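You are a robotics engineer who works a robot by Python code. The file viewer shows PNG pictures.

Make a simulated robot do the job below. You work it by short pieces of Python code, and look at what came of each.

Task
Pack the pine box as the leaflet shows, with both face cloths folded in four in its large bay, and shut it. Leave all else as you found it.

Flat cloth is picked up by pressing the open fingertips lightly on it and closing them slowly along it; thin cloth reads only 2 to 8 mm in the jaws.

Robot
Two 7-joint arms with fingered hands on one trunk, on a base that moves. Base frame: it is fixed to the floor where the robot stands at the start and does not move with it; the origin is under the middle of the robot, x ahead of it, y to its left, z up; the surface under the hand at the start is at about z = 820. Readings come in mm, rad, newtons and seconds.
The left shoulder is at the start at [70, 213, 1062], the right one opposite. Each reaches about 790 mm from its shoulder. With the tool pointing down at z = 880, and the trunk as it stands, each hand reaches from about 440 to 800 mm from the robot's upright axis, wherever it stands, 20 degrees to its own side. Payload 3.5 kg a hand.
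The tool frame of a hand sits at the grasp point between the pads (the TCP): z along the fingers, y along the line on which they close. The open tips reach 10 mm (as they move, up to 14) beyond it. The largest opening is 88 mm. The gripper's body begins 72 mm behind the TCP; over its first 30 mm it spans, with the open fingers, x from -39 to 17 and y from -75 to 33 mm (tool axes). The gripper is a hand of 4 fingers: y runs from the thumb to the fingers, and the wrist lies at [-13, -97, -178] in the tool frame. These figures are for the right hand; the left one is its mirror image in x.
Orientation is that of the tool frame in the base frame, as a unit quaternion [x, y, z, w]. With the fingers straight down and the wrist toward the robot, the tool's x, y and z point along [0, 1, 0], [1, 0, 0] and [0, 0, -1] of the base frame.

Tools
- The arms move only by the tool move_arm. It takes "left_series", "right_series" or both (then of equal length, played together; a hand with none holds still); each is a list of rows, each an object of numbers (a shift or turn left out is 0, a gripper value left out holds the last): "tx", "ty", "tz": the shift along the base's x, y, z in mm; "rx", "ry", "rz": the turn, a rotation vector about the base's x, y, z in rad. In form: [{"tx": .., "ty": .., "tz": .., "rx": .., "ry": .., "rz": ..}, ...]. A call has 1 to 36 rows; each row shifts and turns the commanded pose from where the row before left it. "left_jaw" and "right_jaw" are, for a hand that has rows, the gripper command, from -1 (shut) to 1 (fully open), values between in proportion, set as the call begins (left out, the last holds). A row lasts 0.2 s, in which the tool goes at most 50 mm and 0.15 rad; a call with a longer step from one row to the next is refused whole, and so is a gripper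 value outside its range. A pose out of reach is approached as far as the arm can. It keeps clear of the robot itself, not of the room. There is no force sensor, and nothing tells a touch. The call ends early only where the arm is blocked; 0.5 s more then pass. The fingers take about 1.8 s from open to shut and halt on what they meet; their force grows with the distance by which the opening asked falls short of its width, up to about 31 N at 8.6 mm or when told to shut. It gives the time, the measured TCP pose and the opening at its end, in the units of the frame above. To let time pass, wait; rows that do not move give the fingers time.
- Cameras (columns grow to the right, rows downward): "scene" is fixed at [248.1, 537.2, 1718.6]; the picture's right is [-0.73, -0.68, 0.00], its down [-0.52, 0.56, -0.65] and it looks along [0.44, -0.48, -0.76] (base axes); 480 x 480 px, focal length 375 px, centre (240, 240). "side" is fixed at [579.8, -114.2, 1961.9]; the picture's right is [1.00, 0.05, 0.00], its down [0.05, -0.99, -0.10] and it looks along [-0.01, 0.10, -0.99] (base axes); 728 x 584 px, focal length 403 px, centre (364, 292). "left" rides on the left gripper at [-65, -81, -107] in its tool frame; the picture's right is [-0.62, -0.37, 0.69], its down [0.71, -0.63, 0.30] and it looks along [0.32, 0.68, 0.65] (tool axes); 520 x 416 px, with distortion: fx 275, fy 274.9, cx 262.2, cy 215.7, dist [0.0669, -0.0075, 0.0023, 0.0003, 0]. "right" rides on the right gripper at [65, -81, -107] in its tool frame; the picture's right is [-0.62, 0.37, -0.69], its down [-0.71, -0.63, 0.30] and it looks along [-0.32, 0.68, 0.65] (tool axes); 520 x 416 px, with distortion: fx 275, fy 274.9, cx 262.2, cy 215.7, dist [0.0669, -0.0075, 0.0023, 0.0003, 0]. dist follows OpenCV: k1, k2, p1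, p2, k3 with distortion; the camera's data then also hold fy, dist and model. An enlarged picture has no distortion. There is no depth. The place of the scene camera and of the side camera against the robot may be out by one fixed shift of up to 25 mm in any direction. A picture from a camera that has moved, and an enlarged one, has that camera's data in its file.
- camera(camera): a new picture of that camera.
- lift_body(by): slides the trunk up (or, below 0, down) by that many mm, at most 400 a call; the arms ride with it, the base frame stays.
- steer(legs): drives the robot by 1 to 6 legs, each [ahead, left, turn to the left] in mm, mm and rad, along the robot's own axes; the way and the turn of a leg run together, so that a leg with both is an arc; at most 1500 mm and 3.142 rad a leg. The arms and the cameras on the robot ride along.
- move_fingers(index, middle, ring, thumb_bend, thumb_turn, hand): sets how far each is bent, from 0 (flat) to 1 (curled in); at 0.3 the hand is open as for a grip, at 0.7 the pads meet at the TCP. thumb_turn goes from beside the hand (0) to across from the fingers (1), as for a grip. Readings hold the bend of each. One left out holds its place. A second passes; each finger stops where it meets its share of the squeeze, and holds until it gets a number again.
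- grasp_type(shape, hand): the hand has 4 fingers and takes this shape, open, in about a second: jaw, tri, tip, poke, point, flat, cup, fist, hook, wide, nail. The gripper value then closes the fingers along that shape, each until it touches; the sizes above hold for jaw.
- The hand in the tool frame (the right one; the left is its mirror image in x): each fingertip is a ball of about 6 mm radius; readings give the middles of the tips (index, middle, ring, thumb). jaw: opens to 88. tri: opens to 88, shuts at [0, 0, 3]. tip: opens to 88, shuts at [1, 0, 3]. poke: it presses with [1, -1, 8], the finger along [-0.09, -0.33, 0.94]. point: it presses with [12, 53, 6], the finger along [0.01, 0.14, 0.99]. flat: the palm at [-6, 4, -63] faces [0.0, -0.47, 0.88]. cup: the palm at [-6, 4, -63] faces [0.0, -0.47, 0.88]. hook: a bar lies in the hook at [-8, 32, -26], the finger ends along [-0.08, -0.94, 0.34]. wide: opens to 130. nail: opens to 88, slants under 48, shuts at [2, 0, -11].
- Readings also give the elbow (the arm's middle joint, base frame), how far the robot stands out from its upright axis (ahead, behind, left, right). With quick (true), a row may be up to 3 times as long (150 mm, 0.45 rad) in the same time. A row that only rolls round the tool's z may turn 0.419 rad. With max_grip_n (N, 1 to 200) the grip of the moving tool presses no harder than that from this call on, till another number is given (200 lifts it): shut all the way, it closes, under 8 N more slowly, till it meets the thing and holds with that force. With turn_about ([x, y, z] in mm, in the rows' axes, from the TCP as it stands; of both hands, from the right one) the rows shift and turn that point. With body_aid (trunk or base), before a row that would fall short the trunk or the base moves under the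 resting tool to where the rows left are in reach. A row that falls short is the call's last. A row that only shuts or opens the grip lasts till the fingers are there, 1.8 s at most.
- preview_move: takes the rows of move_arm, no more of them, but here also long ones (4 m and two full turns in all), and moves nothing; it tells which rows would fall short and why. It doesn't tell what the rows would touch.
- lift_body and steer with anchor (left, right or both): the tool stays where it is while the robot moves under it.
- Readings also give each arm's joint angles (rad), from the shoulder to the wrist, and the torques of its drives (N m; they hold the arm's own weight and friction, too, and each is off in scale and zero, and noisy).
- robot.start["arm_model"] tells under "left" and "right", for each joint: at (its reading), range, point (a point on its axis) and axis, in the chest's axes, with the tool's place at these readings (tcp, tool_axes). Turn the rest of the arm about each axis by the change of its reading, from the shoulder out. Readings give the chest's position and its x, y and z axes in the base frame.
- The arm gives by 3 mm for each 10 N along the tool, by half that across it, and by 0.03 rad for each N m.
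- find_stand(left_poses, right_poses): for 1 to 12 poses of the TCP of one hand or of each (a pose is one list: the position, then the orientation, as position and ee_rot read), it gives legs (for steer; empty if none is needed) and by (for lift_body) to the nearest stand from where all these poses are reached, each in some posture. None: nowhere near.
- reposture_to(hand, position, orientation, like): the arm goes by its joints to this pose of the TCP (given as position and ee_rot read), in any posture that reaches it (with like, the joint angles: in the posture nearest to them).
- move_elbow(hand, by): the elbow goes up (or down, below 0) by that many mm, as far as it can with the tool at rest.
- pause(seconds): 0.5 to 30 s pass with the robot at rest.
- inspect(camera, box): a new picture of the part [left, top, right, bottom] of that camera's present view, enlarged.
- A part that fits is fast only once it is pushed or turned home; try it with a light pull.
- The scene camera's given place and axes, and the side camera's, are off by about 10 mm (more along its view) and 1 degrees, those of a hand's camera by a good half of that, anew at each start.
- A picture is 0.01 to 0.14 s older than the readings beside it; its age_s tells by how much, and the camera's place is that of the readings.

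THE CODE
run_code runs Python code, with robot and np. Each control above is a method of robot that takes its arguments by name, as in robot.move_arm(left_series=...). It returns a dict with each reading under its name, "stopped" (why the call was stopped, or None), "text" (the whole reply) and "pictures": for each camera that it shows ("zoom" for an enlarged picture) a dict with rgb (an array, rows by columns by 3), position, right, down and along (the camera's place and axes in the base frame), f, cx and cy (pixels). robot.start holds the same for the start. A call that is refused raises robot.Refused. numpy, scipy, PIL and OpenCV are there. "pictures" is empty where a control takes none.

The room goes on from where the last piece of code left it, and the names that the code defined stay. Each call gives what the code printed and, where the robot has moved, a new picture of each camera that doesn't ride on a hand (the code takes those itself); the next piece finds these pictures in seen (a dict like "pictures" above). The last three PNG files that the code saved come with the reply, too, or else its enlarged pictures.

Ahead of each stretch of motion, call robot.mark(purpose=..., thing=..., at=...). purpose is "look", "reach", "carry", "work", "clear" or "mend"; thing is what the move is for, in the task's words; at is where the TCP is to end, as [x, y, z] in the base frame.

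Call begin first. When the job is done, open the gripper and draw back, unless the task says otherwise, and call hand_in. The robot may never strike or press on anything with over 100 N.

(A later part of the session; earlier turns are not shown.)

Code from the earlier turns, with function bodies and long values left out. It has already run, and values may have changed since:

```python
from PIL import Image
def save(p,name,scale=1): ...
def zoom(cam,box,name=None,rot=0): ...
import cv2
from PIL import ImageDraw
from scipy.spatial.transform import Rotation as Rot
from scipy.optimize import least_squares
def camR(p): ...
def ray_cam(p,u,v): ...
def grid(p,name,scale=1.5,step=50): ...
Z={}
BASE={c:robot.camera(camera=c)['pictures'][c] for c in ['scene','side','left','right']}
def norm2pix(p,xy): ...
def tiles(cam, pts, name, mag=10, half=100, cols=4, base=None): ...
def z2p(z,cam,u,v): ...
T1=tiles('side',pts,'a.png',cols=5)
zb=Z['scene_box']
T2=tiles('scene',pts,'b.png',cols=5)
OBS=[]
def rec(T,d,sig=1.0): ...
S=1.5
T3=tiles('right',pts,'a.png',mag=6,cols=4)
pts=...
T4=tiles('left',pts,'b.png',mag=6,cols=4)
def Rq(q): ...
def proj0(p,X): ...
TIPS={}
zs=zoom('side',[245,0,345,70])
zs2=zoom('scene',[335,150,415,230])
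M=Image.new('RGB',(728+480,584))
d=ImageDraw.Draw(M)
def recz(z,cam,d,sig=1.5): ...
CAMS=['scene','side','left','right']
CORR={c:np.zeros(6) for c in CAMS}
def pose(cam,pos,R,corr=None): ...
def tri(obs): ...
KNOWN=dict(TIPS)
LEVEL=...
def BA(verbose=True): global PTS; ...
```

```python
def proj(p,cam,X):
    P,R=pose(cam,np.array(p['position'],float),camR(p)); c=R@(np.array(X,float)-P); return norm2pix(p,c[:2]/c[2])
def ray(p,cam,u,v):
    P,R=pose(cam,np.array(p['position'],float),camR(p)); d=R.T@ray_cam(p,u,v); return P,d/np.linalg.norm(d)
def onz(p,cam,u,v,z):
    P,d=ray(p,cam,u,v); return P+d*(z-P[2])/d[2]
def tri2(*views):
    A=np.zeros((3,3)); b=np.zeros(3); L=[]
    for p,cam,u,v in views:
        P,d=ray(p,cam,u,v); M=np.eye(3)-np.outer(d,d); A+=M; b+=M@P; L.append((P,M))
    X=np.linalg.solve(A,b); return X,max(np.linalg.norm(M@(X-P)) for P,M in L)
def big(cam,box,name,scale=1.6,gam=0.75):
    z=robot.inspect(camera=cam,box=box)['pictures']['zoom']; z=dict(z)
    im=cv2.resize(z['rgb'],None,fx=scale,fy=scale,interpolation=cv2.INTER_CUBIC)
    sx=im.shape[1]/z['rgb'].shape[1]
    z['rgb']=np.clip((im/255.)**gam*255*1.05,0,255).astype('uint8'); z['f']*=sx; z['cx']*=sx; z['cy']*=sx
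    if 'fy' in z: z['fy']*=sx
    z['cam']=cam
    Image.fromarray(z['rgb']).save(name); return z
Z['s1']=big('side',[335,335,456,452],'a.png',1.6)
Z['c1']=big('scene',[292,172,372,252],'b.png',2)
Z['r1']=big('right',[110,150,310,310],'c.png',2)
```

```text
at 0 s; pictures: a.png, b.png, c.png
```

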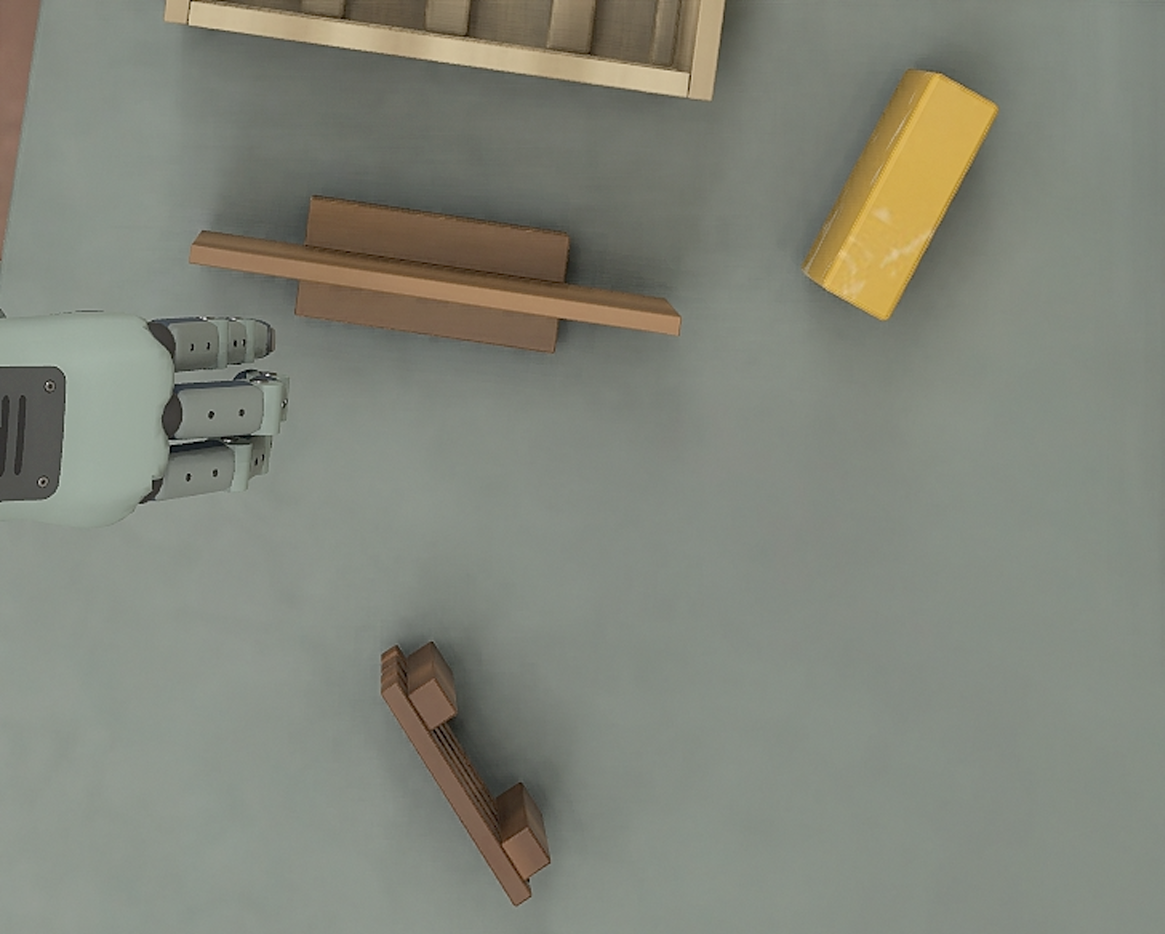

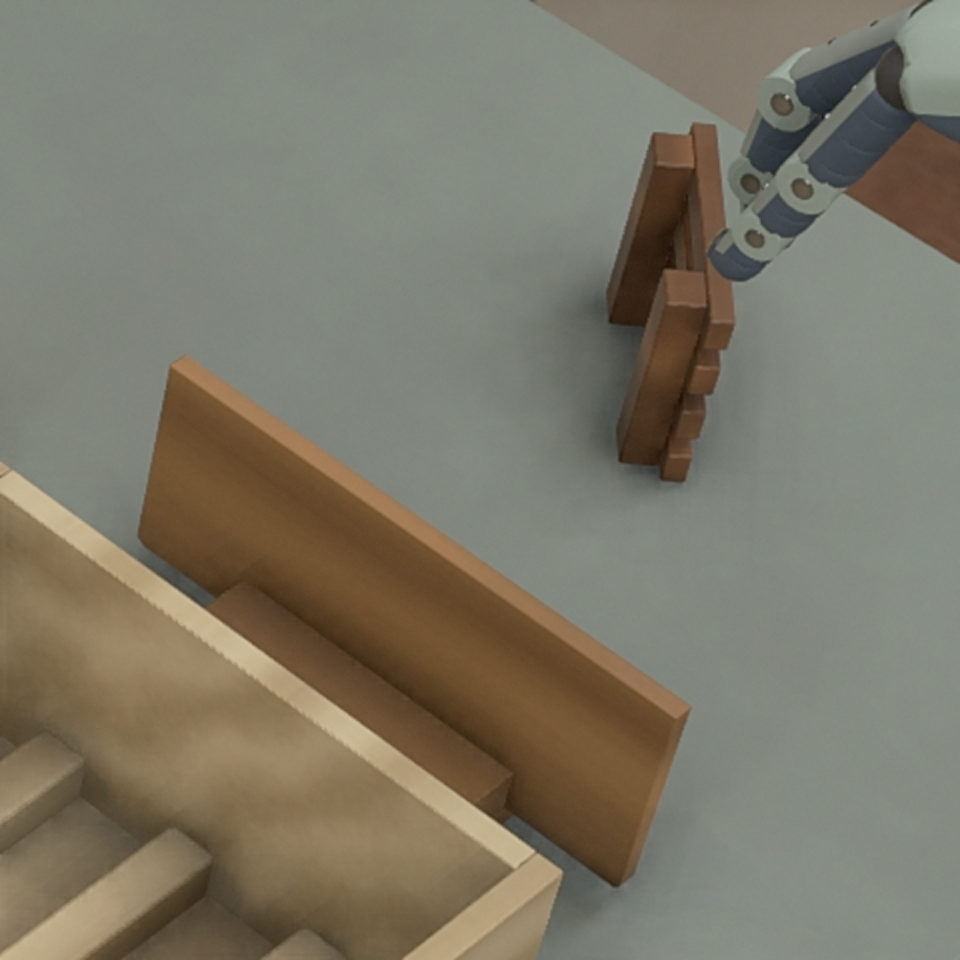

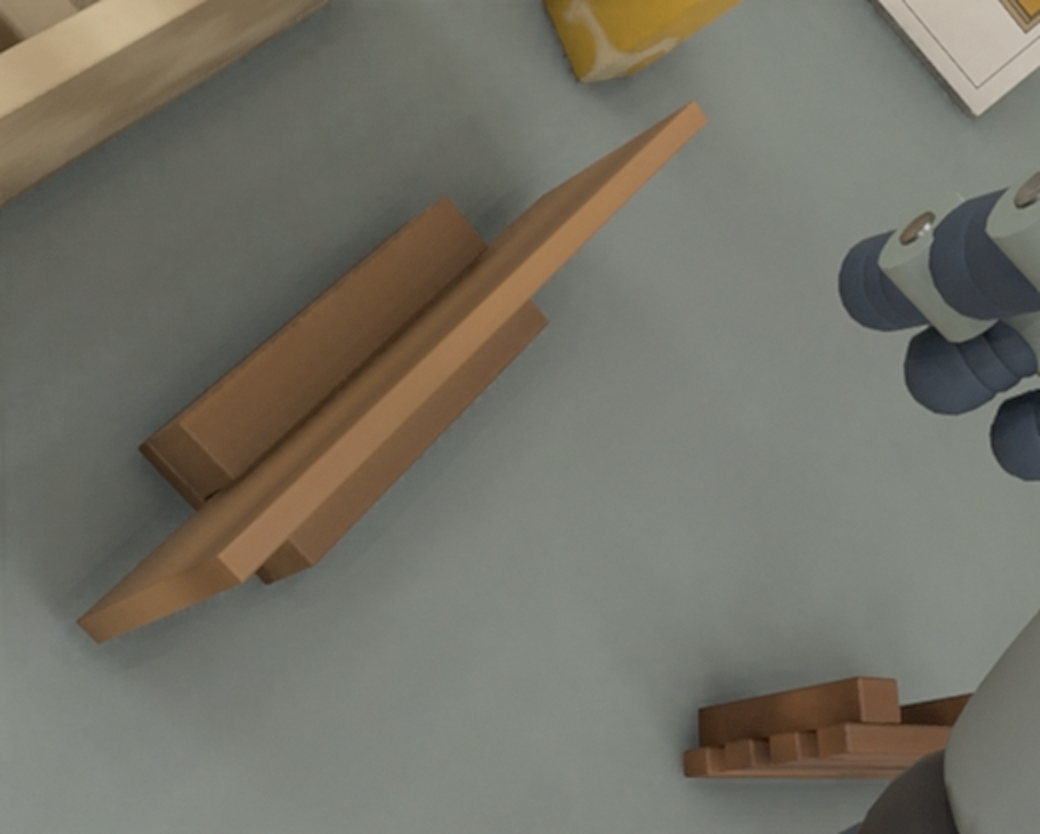

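```python
def add(k,**v):
    for zk,(u,w) in v.items():
        z=Z[zk]; OBS.append(dict(k=k,cam=z['cam'],n=ray_cam(z,u,w)[:2],pos=np.array(z['position'],float),R=camR(z),sig=1.5/z['f']))
add('div_nl',s1=(192,246),c1=(675,719),r1=(218,554)); add('div_nr',s1=(190,263),c1=(691,707),r1=(243,582))
add('div_fl',s1=(681,316),c1=(171,366),r1=(692,101)); add('div_fr',s1=(679,335),c1=(186,355),r1=(708,119))
add('div_nlb',s1=(202,231),c1=(620,886),r1=(78,622)); add('div_flb',s1=(665,299),c1=(138,537))
add('dish_no',s1=(382,695),c1=(734,323),r1=(846,753)); add('dish_ni',s1=(396,684),c1=(711,321),r1=(846,724))
add('dish_fo',s1=(516,906),c1=(716,125)); add('dish_fi',s1=(531,896),c1=(693,124))
add('dish_f1a',s1=(433,679),c1=(667,304),r1=(860,678)); add('dish_f1b',s1=(456,713),c1=(665,270),r1=(895,679))
add('dish_f2a',s1=(527,828),c1=(657,165)); add('dish_f2b',s1=(550,862),c1=(654,134))
add('dish_nob',c1=(685,481),r1=(684,776))
add('hold_fl',s1=(569,236),r1=(448,198)); add('hold_nl',s1=(311,198),r1=(180,422))
LEVEL+= [['div_nl','div_nr','div_fl','div_fr'],['dish_no','dish_ni','dish_fo','dish_fi']]
BA()
Z['s2']=big('side',[335,275,435,355],'a.png',1.6)
Z['c2']=big('scene',[255,195,335,275],'b.png',2)
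Z['r2']=big('right',[0,10,260,218],'c.png',2.2)
```

```text
scene [-5.73  0.29 33.59] [-0.01  0.23  1.01]
side [12.14  7.63  2.38] [0.15 1.08 0.24]
left [-0.23  3.69  1.37] [0.08 0.04 0.3 ]
right [-1.37 -0.9   5.42] [0.46 0.62 0.31]
box_fl [720.7  115.51 907.93] [1.38 0.65 1.45]
box_fr [ 698.09 -154.57  908.05] [1.55 0.85 1.43]
box_nl [542.88 130.4  907.99] [0.99 0.64 1.44]
box_nr [ 520.06 -139.62  908.05] [1.15 0.91 1.42]
dish_f1a [ 619.84 -347.92  879.85] [1.64 1.37 1.63]
dish_f1b [ 627.6 -358.2  880. ] [1.66 1.39 1.62]
dish_f2a [ 652.74 -393.22  879.34] [1.76 1.5  1.72]
dish_f2b [ 660.59 -403.52  879.28] [1.79 1.52 1.73]
dish_fi [ 655.09 -414.46  879.46] [1.78 1.5  1.58]
dish_fo [ 650.28 -418.1   879.56] [1.78 1.52 1.58]
dish_ni [ 607.93 -350.3   879.57] [1.61 1.36 1.56]
dish_no [ 603.15 -354.11  879.35] [1.6  1.37 1.57]
dish_nob [ 602.26 -352.9   822.04] [1.83 2.14 2.48]
div_fl [ 693.12 -225.41  892.23] [1.64 1.02 1.48]
div_flb [ 693.36 -226.05  828.78] [1.68 1.11 1.81]
div_fr [ 692.87 -231.34  892.31] [1.64 1.03 1.48]
div_nl [ 532.68 -212.16  892.26] [1.27 1.03 1.48]
div_nlb [ 532.3  -212.43  829.81] [1.32 1.11 1.74]
div_nr [ 532.09 -218.07  892.24] [1.28 1.04 1.49]
hold_fl [ 658.46 -205.94  842.43] [1.62 1.06 1.94]
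hold_nl [ 569.58 -198.32  842.57] [1.42 1.05 2.06]
leaf_bl [850.88  83.99 825.13] [1.78 0.74 1.8 ]
leaf_br [ 893.26 -333.26  825.1 ] [2.24 1.3  1.81]
leaf_tl [1000.3    99.31 1084.31] [2.   0.91 1.47]
leaf_tr [1042.23 -317.79 1084.3 ] [2.49 1.15 1.48]
lid_fl [1099.89  444.73  832.25] [2.28 1.58 1.96]
lid_fr [1091.66  174.02  832.19] [2.36 1.07 1.94]
lid_nl [920.89 449.39 832.13] [1.78 1.37 1.93]
lid_nr [913.09 179.27 831.78] [1.85 0.89 1.93]
te_fl [812.79 424.77 825.36] [1.58 1.2  1.78]
te_fr [788.41 177.82 826.07] [1.58 0.83 1.79]
te_nl [563.71 452.12 825.8 ] [1.05 1.05 1.77]
te_nr [537.87 204.71 825.41] [1.01 0.67 1.75]
wh_fr [812.91 475.14 825.5 ] [1.59 1.31 1.77]
wh_nr [563.17 503.29 825.48] [1.07 1.18 1.77]
rms 0.5067564560995345 [('te_fr', 'side', [0.4, 2.0]), ('te_fr', 'scene', [-0.7, 2.2])]
at 0 s; pictures: a.png, b.png, c.png
```

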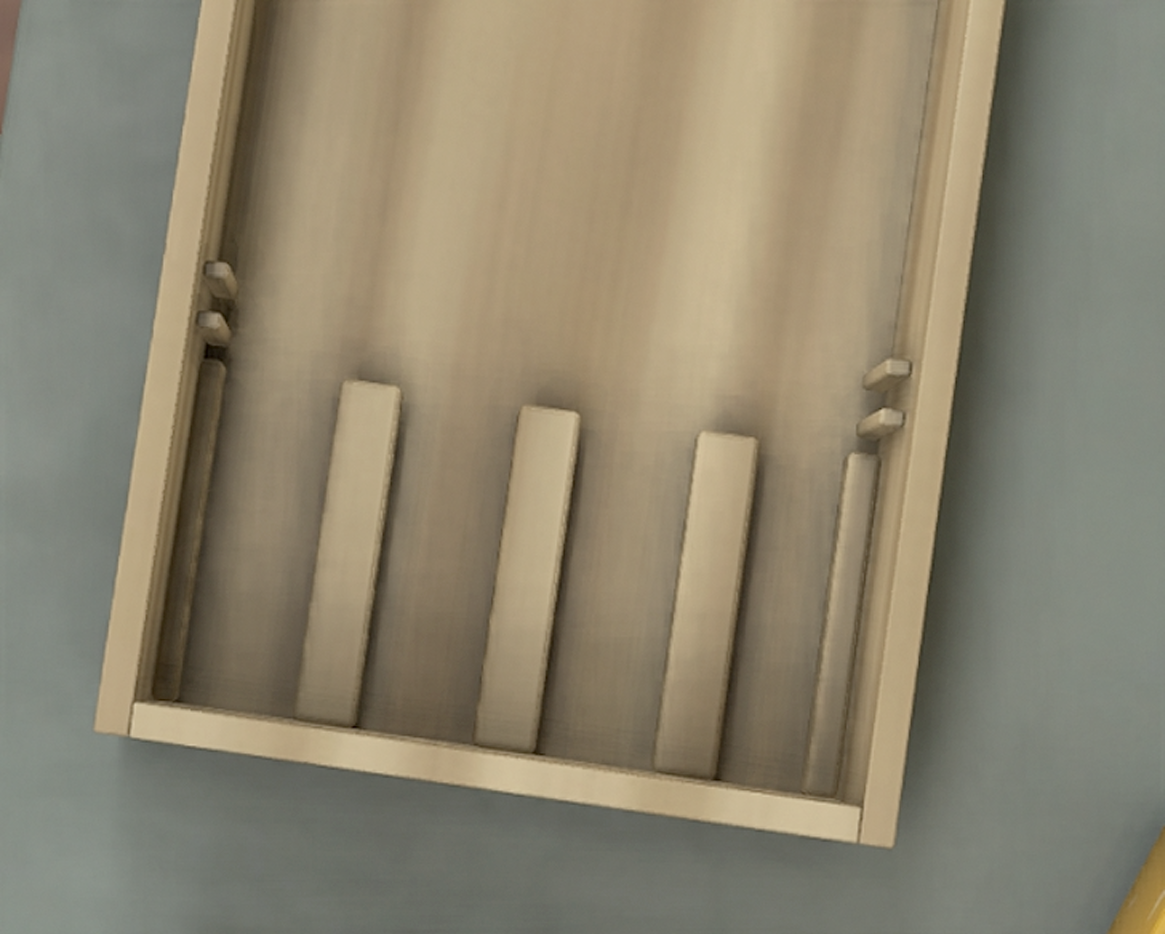

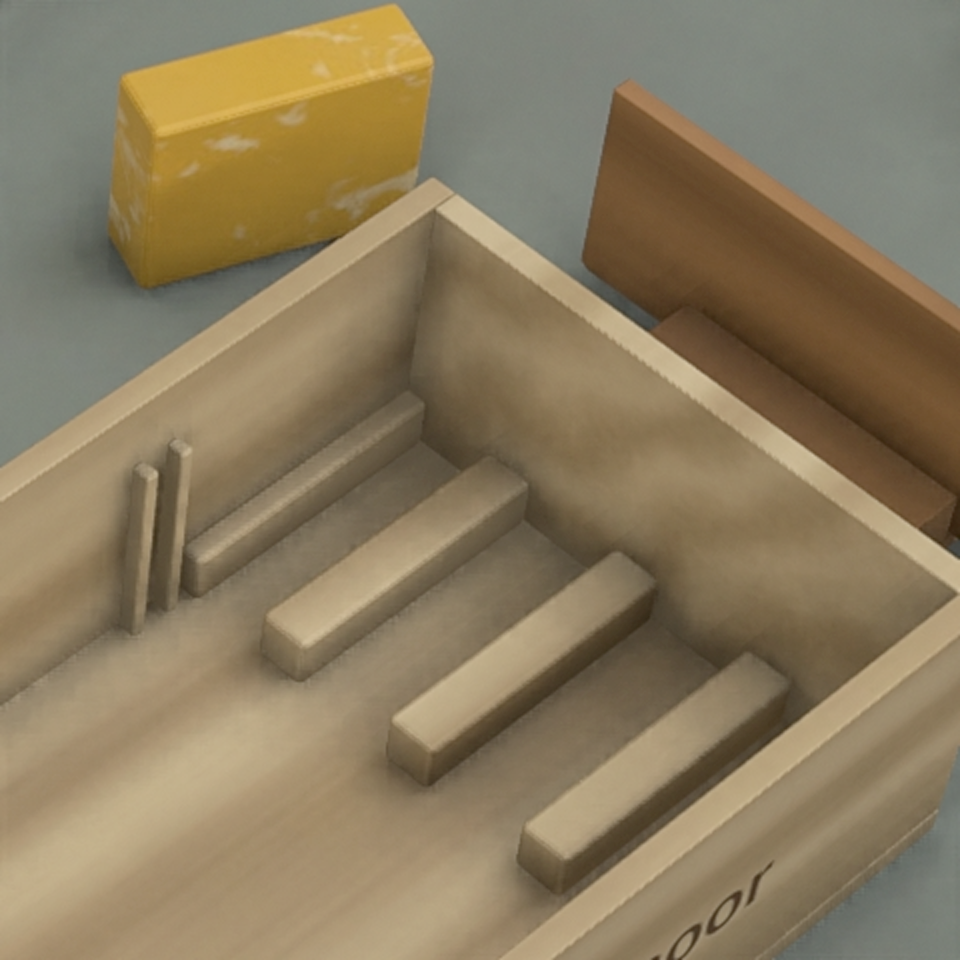

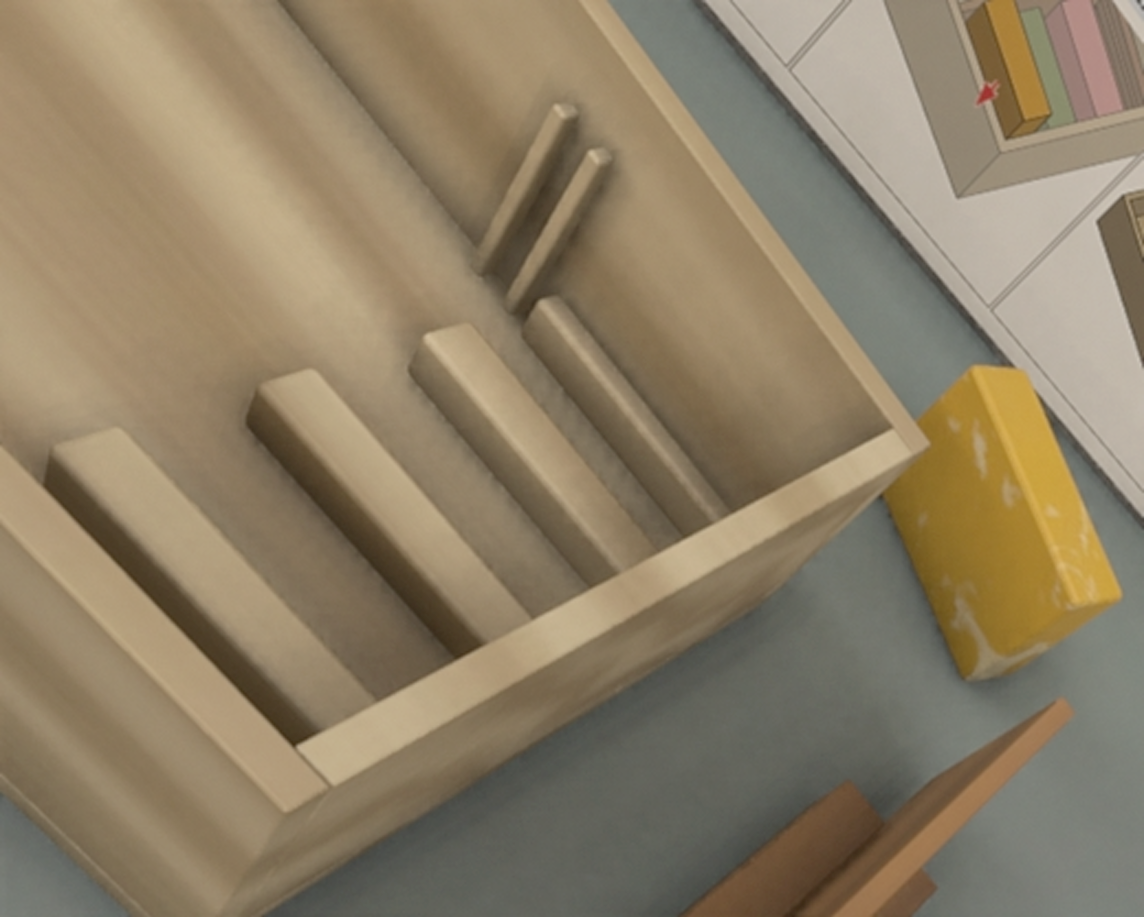

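```python
def boxframe():
    global BO,BX,BY,BR,BANG
    a,b,c,d=[PTS[k] for k in ['box_nl','box_fl','box_fr','box_nr']]
    BO=(a+b+c+d)/4; BO[2]=0
    ey=(a-d+b-c); ex=(b-a+c-d)
    BANG=(np.arctan2(-ey[0],ey[1])*270+np.arctan2(ex[1],ex[0])*178)/448
    BR=Rot.from_rotvec([0,0,BANG]).as_matrix(); BX,BY=BR[:,0],BR[:,1]
boxframe(); print(BO,np.degrees(BANG))
def tob(X): return BR.T@(np.array(X)-BO)
def frb(x,y,z): return BO+BR@np.array([x,y,z],float)
def T(**v): 
    X,e=tri2(*[(Z[k],Z[k]['cam'],*uv) for k,uv in v.items()]); return X,e
for n,v in dict(
 g_fl=dict(s2=(900,368),c2=(146,470),r2=(566,111)), g_fr=dict(s2=(893,416),c2=(180,447),r2=(600,157)),
 rib1_a=dict(s2=(698,432),c2=(301,644),r2=(424,335)),rib1_b=dict(s2=(758,438),c2=(266,618),r2=(470,323)),
 rib2_a=dict(s2=(522,406),c2=(431,751),r2=(260,386)),rib2_b=dict(s2=(580,412),c2=(390,720),r2=(315,368)),
 rib3_a=dict(s2=(343,380),c2=(564,856),r2=(50,448)),rib3_b=dict(s2=(402,386),c2=(522,825),r2=(120,427)),
 rib0_a=dict(s2=(849,453),c2=(198,562),r2=(538,301)),
 in_fr=dict(s2=(861,807),c2=(436,208),r2=(893,431)), in_nr=dict(s2=(134,702),c2=(955,593),r2=(296,746)),
 y_nl=dict(s1=(936,72),c2=(158,136),r2=(975,366)),y_fl=dict(s1=(999,106),c2=(121,76),r2=(1025,369)),
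 y_nr=dict(s1=(827,288),c2=(434,60),r2=(1069,609)),y_fr=dict(s1=(887,321),c2=(397,4),r2=(1122,597)),
 y_nlb=dict(s1=(906,70),c2=(144,289)),
).items():
    X,e=T(**v); print(n,X,'box',tob(X),round(e,2))
for n,uv in dict(g_nl=(215,270),g_nr=(208,319)).items(): print(n,tob(onz(Z['s2'],'side',*uv,884)))
for n,uv in dict(floor1=(302,681),floor2=(428,786),floor3=(560,895)).items():
    for zz in (826,828,830): print(n,zz,tob(onz(Z['c2'],'scene',*uv,zz)))
Z['s3']=big('side',[450,125,570,222],'a.png',1.6)
Z['c3']=big('scene',[80,243,162,325],'b.png',2)
```

```text
[620.43 -12.07   0.  ] -4.802294499891597
g_fl [696.6  -46.71 887.69] box [ 78.8  -28.14 887.69] 0.36
g_fr [695.61 -57.97 887.52] box [ 78.75 -39.45 887.52] 0.24
rib1_a [654.67 -61.49 844.28] box [ 38.25 -46.38 844.28] 0.94
rib1_b [668.11 -62.54 843.18] box [ 51.73 -46.3  843.18] 0.5
rib2_a [612.2  -57.99 843.75] box [ -4.36 -46.45 843.75] 0.25
rib2_b [625.77 -58.72 843.38] box [  9.22 -46.04 843.38] 0.2
rib3_a [569.34 -54.42 844.64] box [-47.37 -46.48 844.64] 0.73
rib3_b [582.96 -55.2  843.72] box [-33.73 -46.11 843.72] 0.47
rib0_a [690.42 -64.36 843.6 ] box [ 74.12 -46.25 843.6 ] 0.6
in_fr [ 690.83 -146.45  907.88] box [  81.4  -128.02  907.88] 0.26
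in_nr [ 528.56 -132.51  908.19] box [ -81.47 -127.71  908.19] 0.38
y_nl [ 774.81 -141.97  879.47] box [ 164.71 -116.52  879.47] 0.69
y_fl [ 795.99 -151.7   879.57] box [ 186.63 -124.44  879.57] 0.28
y_nr [ 742.06 -214.69  876.39] box [ 138.17 -191.73  876.39] 1.26
y_fr [ 762.01 -223.73  879.09] box [ 158.8  -199.07  879.09] 0.36
y_nlb [ 774.56 -142.49  821.39] box [ 164.5  -117.06  821.39] 0.3
g_nl [-79.26 -27.97 884.  ]
g_nr [-79.21 -39.37 884.  ]
floor1 826 [ 40.14 -49.77 826.  ]
floor1 828 [ 39.13 -48.49 828.  ]
floor1 830 [ 38.12 -47.21 830.  ]
floor2 826 [ -2.88 -49.49 826.  ]
floor2 828 [ -3.79 -48.21 828.  ]
floor2 830 [ -4.7  -46.93 830.  ]
floor3 826 [-46.05 -49.43 826.  ]
floor3 828 [-46.86 -48.15 828.  ]
floor3 830 [-47.67 -46.87 830.  ]
at 0 s; pictures: a.png, b.png
```

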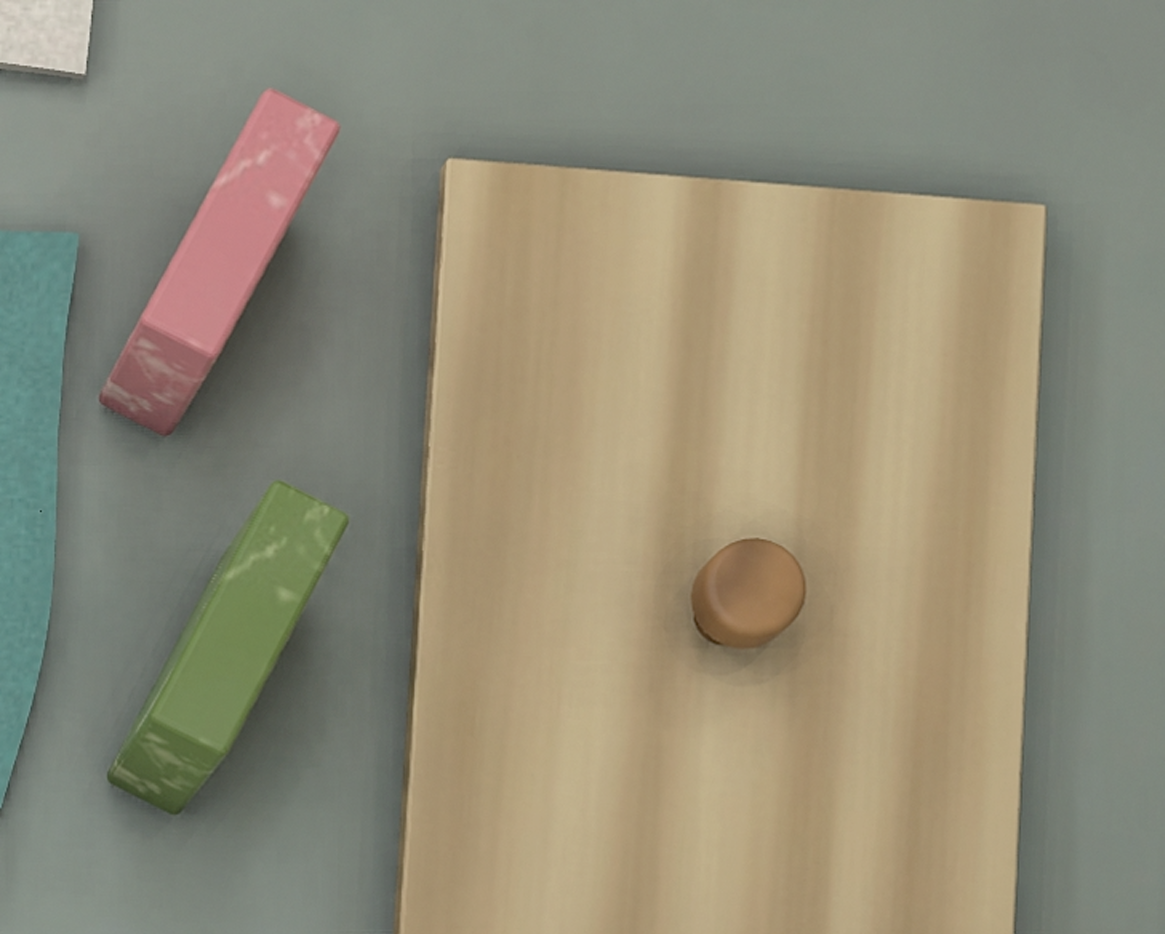

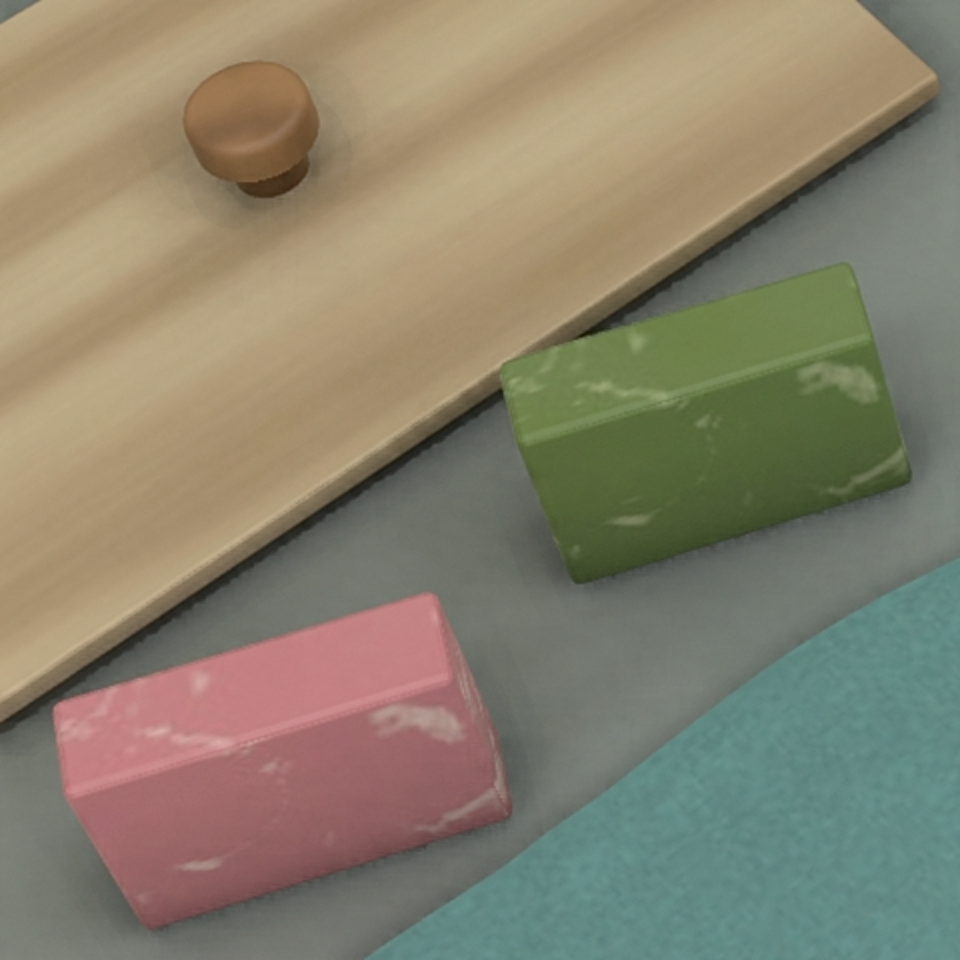

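```python
SO={}
for n,v in dict(
 p_nl=dict(s3=(268,87),c3=(72,797)),p_fl=dict(s3=(342,123),c3=(53,706)),p_nr=dict(s3=(141,320),c3=(452,683)),p_fr=dict(s3=(216,356),c3=(436,592)),
 g_nl=dict(s3=(276,480),c3=(524,445)),g_fl=dict(s3=(351,515),c3=(499,363)),g_nr=dict(s3=(151,718),c3=(873,340)),g_fr=dict(s3=(226,754),c3=(851,261)),
 knob=dict(s3=(757,586),c3=(250,107)),p_nrb=dict(s3=(98,403),c3=(513,817)),g_nrb=dict(s3=(106,779),c3=(913,483))).items():
    X,e=T(**v); SO[n]=X; print(n,X,round(e,2))
for n,uv in dict(y_nl=(936,72),y_fl=(999,106),y_nr=(825,287),y_fr=(887,321)).items(): SO[n]=onz(Z['s1'],'side',*uv,879.5)
for s in 'pgy':
    a,b,c,d=[SO[s+'_'+k] for k in('nl','fl','fr','nr')]; L=(a-d+b-c)/2; W=(b-a+c-d)/2
    print(s,(a+b+c+d)/4,np.linalg.norm(L),np.linalg.norm(W),np.degrees(np.arctan2(-L[0],L[1])))
sd=BASE['side']
for n,(u,v,z) in dict(base_front=(301,295,250),trunk_front=(197,265,1200),ped=(222,295,500),tab_nl=(378,7,821.5),tab_nr=(310,458,821.5),tab_fr=(551,494,821.5),tab_fl=(594,33,821.5)).items(): print(n,onz(sd,'side',u,v,z))
z=zoom('side',[476,376,512,424],'a.png',1)
z=zoom('right',[270,85,345,165]); Image.fromarray(z['rgb']).rotate(55,Image.BICUBIC).save('b.png')
z=zoom('scene',[280,330,480,480],'c.png')
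```

```text
p_nl [855.32 445.21 878.57] 0.33
p_fl [877.39 435.96 878.12] 0.1
p_nr [821.73 373.96 877.64] 0.05
p_fr [843.03 363.58 878.67] 0.31
g_nl [861.51 327.83 878.26] 0.22
g_fl [883.37 318.67 878.72] 0.16
g_nr [828.59 256.05 878.02] 0.0
g_fr [849.71 246.16 878.86] 0.32
knob [1006.16  311.44  858.16] 0.44
p_nrb [822.05 373.71 819.85] 0.17
g_nrb [828.23 256.4  820.87] 0.11
p [849.37 404.68 878.25] 79.44272917799327 23.80567809746734 -25.324075418094953
g [855.8  287.18 878.46] 79.45886774887103 23.517701405356206 -24.77201270509711
y [ 768.66 -182.76  879.5 ] 79.90446404274653 23.215435015182102 -24.975732551568523
base_front [282.97  18.43 250.  ]
trunk_front [ 250.56  -12.92 1200.  ]
ped [ 38.59 -18.75 500.  ]
tab_nl [555.43 865.3  821.5 ]
tab_nr [ 444.64 -472.83  821.5 ]
tab_fr [1097.94 -523.6   821.5 ]
tab_fl [1206.86  809.49  821.5 ]
at 0 s; pictures: a.png, b.png, c.png
```

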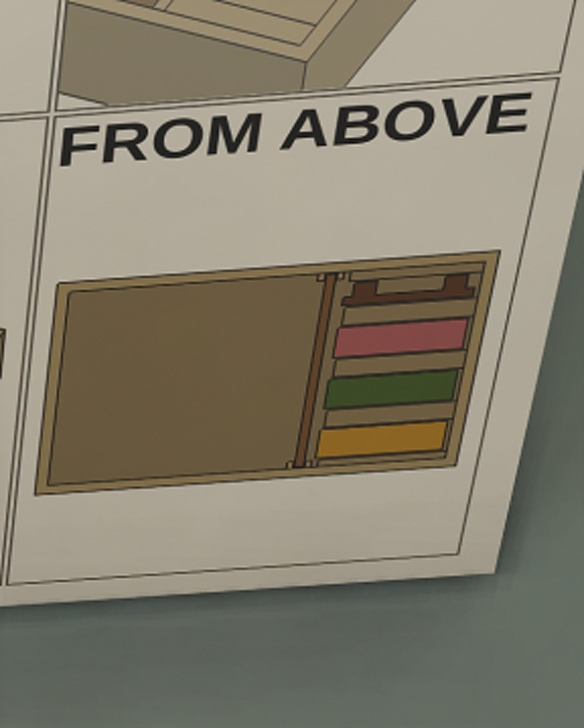

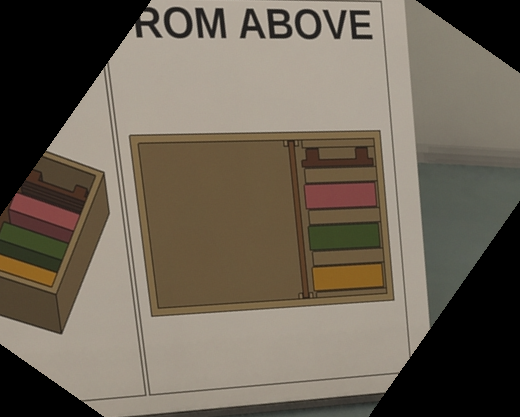

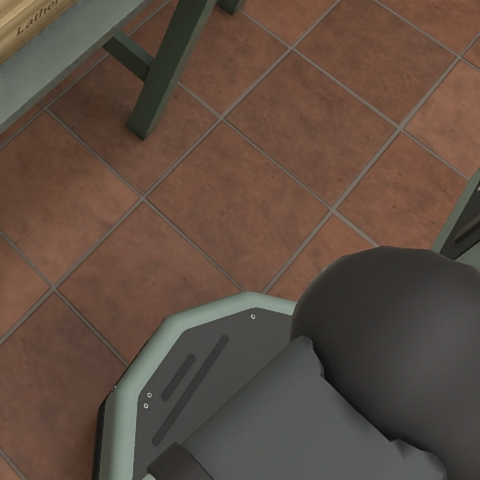

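```python
from scipy.spatial.transform import Slerp
LAST=dict(robot.start)
R0=np.array([[0,1,0],[1,0,0],[0,0,-1.]])
def Rz(a): return Rot.from_rotvec([0,0,np.radians(a)]).as_matrix()
def Rax(ax,a): ax=np.array(ax,float); return Rot.from_rotvec(ax/np.linalg.norm(ax)*np.radians(a)).as_matrix()
def ori(head,pitch=0,roll=0):
    # heading of tool y; pitch>0 swings the finger tips toward +tool y (wrist lower); roll about tool y
    return Rz(head)@Rax([0,1,0],-pitch)@Rax([1,0,0],roll)@R0
def meas(h,r=None):
    r=r or LAST; return np.array(r[h+'_position'],float),Rq(r[h+'_ee_rot'])
CMD={h:(meas(h)[0],R0.copy()) for h in('left','right')}
def path(h,wps,v=40,w=0.13,n=None,start=None,ease=True):
    p0,Q0=start or CMD[h]; P=[p0]; Q=[Q0]
    for wp in wps:
        p,R=wp if isinstance(wp,tuple) and len(wp)==2 else (wp,None)
        P.append(np.array(p,float)); Q.append(Q[-1] if R is None else R)
    c=[max(np.linalg.norm(P[i+1]-P[i])/v,np.linalg.norm(Rot.from_matrix(Q[i+1]@Q[i].T).as_rotvec())/w,1e-6) for i in range(len(P)-1)]
    s=np.r_[0,np.cumsum(c)]; tot=s[-1]
    if n is None: n=int(np.ceil(tot+(1.0 if ease and tot>1.5 else 0)))
    n=max(n,1); wt=np.ones(n)
    if ease and n>2: wt[0]=0.6; wt[-1]=0.4
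    ts=np.cumsum(wt)/wt.sum()*tot; ts[-1]=tot; ts=np.minimum(ts,tot)
    sl=Slerp(s,Rot.from_matrix(np.array(Q)))
    return [(np.array([np.interp(t,s,np.array(P)[:,k]) for k in range(3)]),sl(t).as_matrix()) for t in ts]
def rows(h,poses,start=None):
    p,R=start or CMD[h]; out=[]
    for q,S in poses:
        d=q-p; rv=Rot.from_matrix(S@R.T).as_rotvec()
        out.append(dict(tx=float(d[0]),ty=float(d[1]),tz=float(d[2]),rx=float(rv[0]),ry=float(rv[1]),rz=float(rv[2]))); p,R=q,S
    return out
def jawv(mm): return float(np.clip(mm/44.-1,-1,1))
def report(r,hs=('left','right')):
    for h in hs:
        p,R=meas(h,r); e=np.degrees(Rot.from_matrix(R@CMD[h][1].T).as_rotvec())
        print(h,'t',r['time'],'pos',p,'err',p-CMD[h][0],'roterr',e,'open',r[h+'_opening'],'stopped',r['stopped'])
        print('   tips',r[h+'_fingertips'],'bend',r[h+'_bend'],'q',r[h+'_joint angles'])
def play(left=None,right=None,lj=None,rj=None,quiet=False,**kw):
    global LAST
    ps={h:p for h,p in(('left',left),('right',right)) if p is not None}
    n=max(len(p) for p in ps.values()); a=dict(kw)
    for h,p in ps.items():
        p=list(p)+[p[-1]]*(n-len(p)); a[h+'_series']=rows(h,p)
    if lj is not None: a['left_jaw']=jawv(lj)
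    if rj is not None: a['right_jaw']=jawv(rj)
    r=robot.move_arm(**a); LAST=r
    for h,p in ps.items(): CMD[h]=p[-1]
    if not quiet or r['stopped']: report(r,ps.keys())
    if r['stopped']: print(r['text']); raise RuntimeError('stopped')
    return r
def go(h,wps,jaw=None,v=40,w=0.13,n=None,**kw):
    return play(**{h:path(h,wps,v,w,n),h[0]+'j':jaw},**kw)
def grip(h,mm,n=1,**kw): return play(**{h:[CMD[h]]*n,h[0]+'j':mm},**kw)
def prev(h,wps):
    ps=[(np.array(p,float),R) for p,R in wps]
    print(robot.preview_move(**{h+'_series':rows(h,ps)})['text'])
def mark(p,t,at): robot.mark(purpose=p,thing=t,at=[float(x) for x in at])
def ctl(f,**kw):
    global LAST
    r=getattr(robot,f)(**kw); LAST=r; return r
BD=np.degrees(BANG)
dv=np.mean([PTS['div_'+k] for k in('nl','nr','fl','fr')],0); e=PTS['div_fl']+PTS['div_fr']-PTS['div_nl']-PTS['div_nr']; dva=np.degrees(np.arctan2(e[1],e[0])); print(dv,dva,np.linalg.norm(e)/2)
prev('right',[((dv[0],dv[1],930),ori(90+dva)),((dv[0],dv[1],872),ori(90+dva)),((dv[0],dv[1],965),ori(90+dva)),(frb(0,-33.75,965),ori(90+BD)),(frb(0,-33.75,872),ori(90+BD))])
prev('right',[((630,-385,930),ori(36.3)),((630,-385,874),ori(36.3)),(frb(57,-85,980),ori(BD)),(frb(57,-85,880),ori(BD)),((768,-183,930),ori(-25)),((768,-183,872),ori(-25)),(frb(-62,-85,980),ori(BD)),(frb(-62,-85,890),ori(BD))])
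```

```text
[ 612.69 -221.74  892.26] -4.719378629488351 161.15830306453284
every row is in reach
right fingertips at the last pose, as now bent (base frame): [[616.0, 2.0, 871.0], [630.0, 1.0, 870.0], [644.0, 0.0, 873.0], [612.0, -98.0, 872.0]]
right hand would fall short: row 5, 6 (row 5: the arm is stretched; short by 20.0 mm and 0.052 rad; another posture of the arm reaches the last pose; with body_aid the robot looks for a place from which the rows are in reach)
right fingertips at the last pose, as now bent (base frame): [[600.0, -93.0, 889.0], [599.0, -107.0, 888.0], [598.0, -121.0, 891.0], [501.0, -89.0, 890.0]]
at 0 s; pictures: scene, side
```

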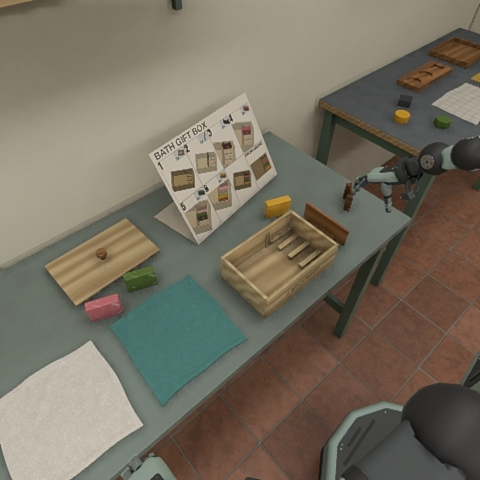

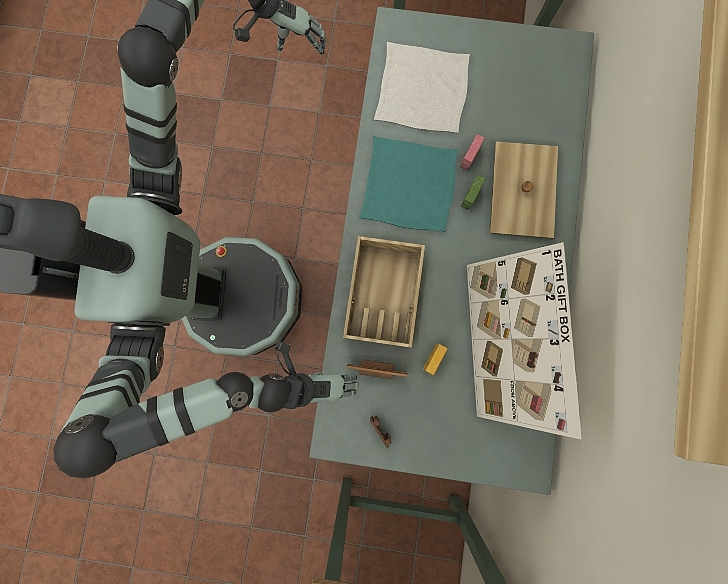

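```python
mark('reach','divider',[dv[0],dv[1],872])
r=ctl('grasp_type',shape='tri',hand='right'); print(r['right_fingertips'],r['right_bend'],r['right_opening'])
Rd=ori(90+dva)
go('right',[((dv[0]-3,dv[1],945),Rd),((dv[0],dv[1],912),Rd)],jaw=44)
Z['s4']=big('side',[325,320,446,417],'a.png',1.4)
Z['c4']=big('scene',[285,160,375,250],'b.png',2)
p=robot.camera(camera='right')['pictures']['right']; save(p,'c.png',2)
```

```text
[[6.8, 49.8, 2.6], [-6.6, 49.7, 2.4], [-20.5, -6.2, -44.5], [-0.2, -49.8, 0.9]] [0.31, 0.3, 0.93, 0.3, 0.97] 86.3
right t 4.3 pos [ 611.2 -223.4  910.6] err [-1.49 -1.66 -1.4 ] roterr [-0.   -0.11 -0.1 ] open 43.5 stopped None
   tips [[7.1, 27.5, 3.3], [-6.6, 28.2, 3.2], [-20.8, -5.8, -45.5], [-0.7, -29.2, 2.2]] bend [0.5, 0.5, 0.95, 0.5, 1.0] q [2.026, 0.435, 0.405, 0.899, -0.269, -1.218, -1.424]
at 4 s; pictures: scene, side, a.png, b.png, c.png
```

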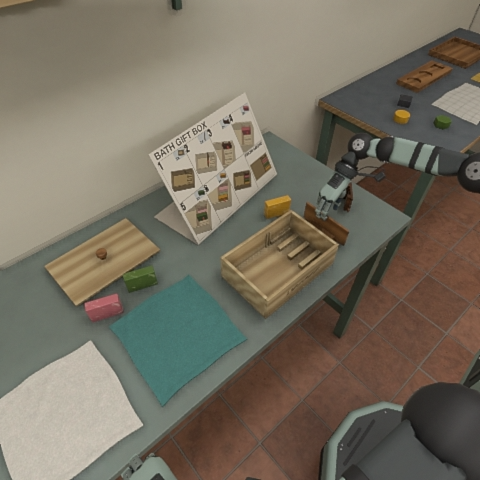

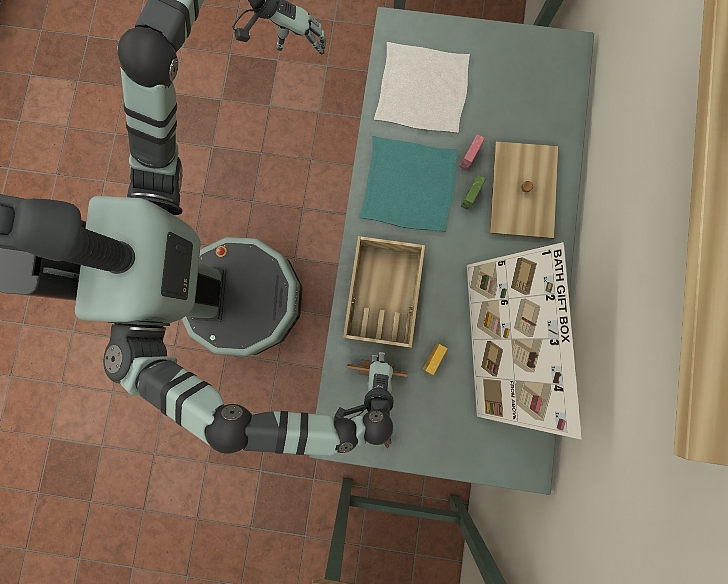

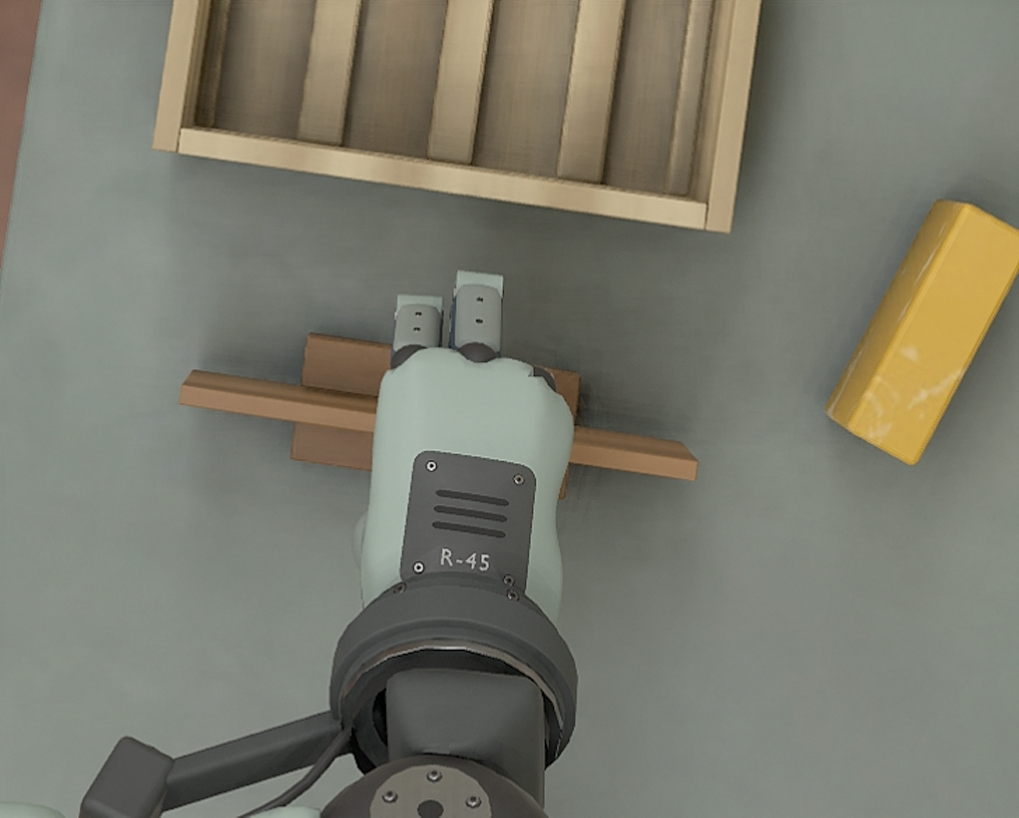

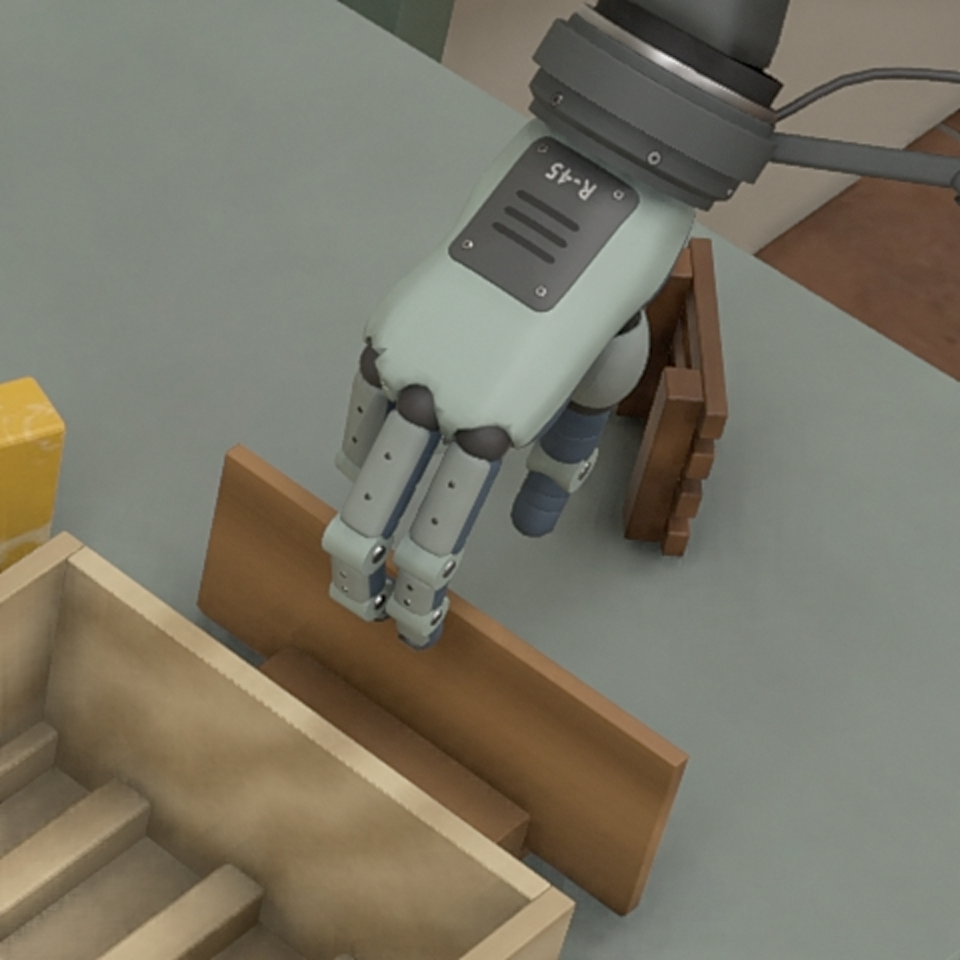

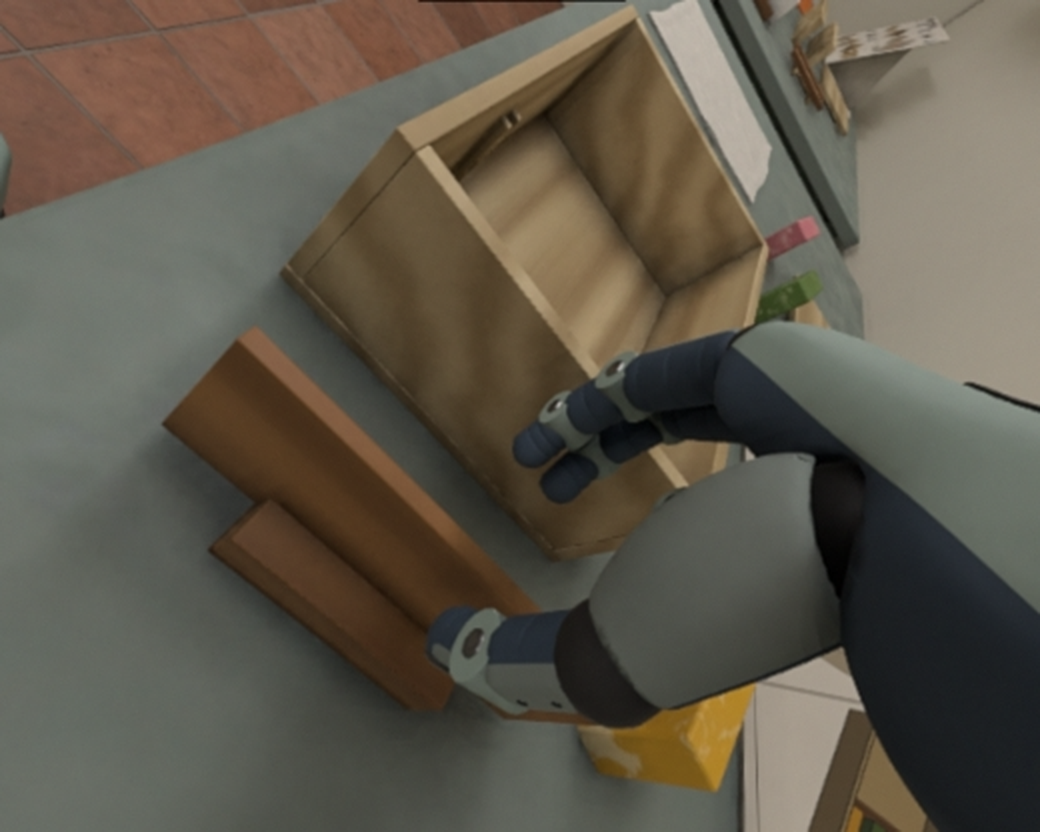

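```python
def tipsw(h,r=None):
    r=r or LAST; p,R=meas(h,r); return [p+R@np.array(t) for t in r[h+'_fingertips']]
def ptiles(cam,P3,name,mag=6,cols=4,half=100):
    b=robot.camera(camera=cam)['pictures'][cam]
    return tiles(cam,{k:tuple(proj(b,cam,X)) for k,X in P3.items()},name,mag=mag,cols=cols,base=b,half=half)
tw=tipsw('right'); KNOWN.update(R2_i=tw[0],R2_m=tw[1],R2_t=tw[3])
P3={k:PTS[k] for k in['box_nr','box_nl','box_fl','div_nl','div_nr','wh_nr','wh_fr']}; P3.update({k:KNOWN[k] for k in['R2_i','R2_m','R2_t']}); P3['box_nrb']=frb(-89.3,-135.5,821.5); P3['box_frb']=frb(89.3,-135.5,821.5)
T5=ptiles('right',P3,'a.png')
T6=ptiles('scene',{k:KNOWN[k] for k in['R2_i','R2_t']},'b.png',mag=12,cols=2)
```

```text
at 4 s; pictures: a.png, b.png
```

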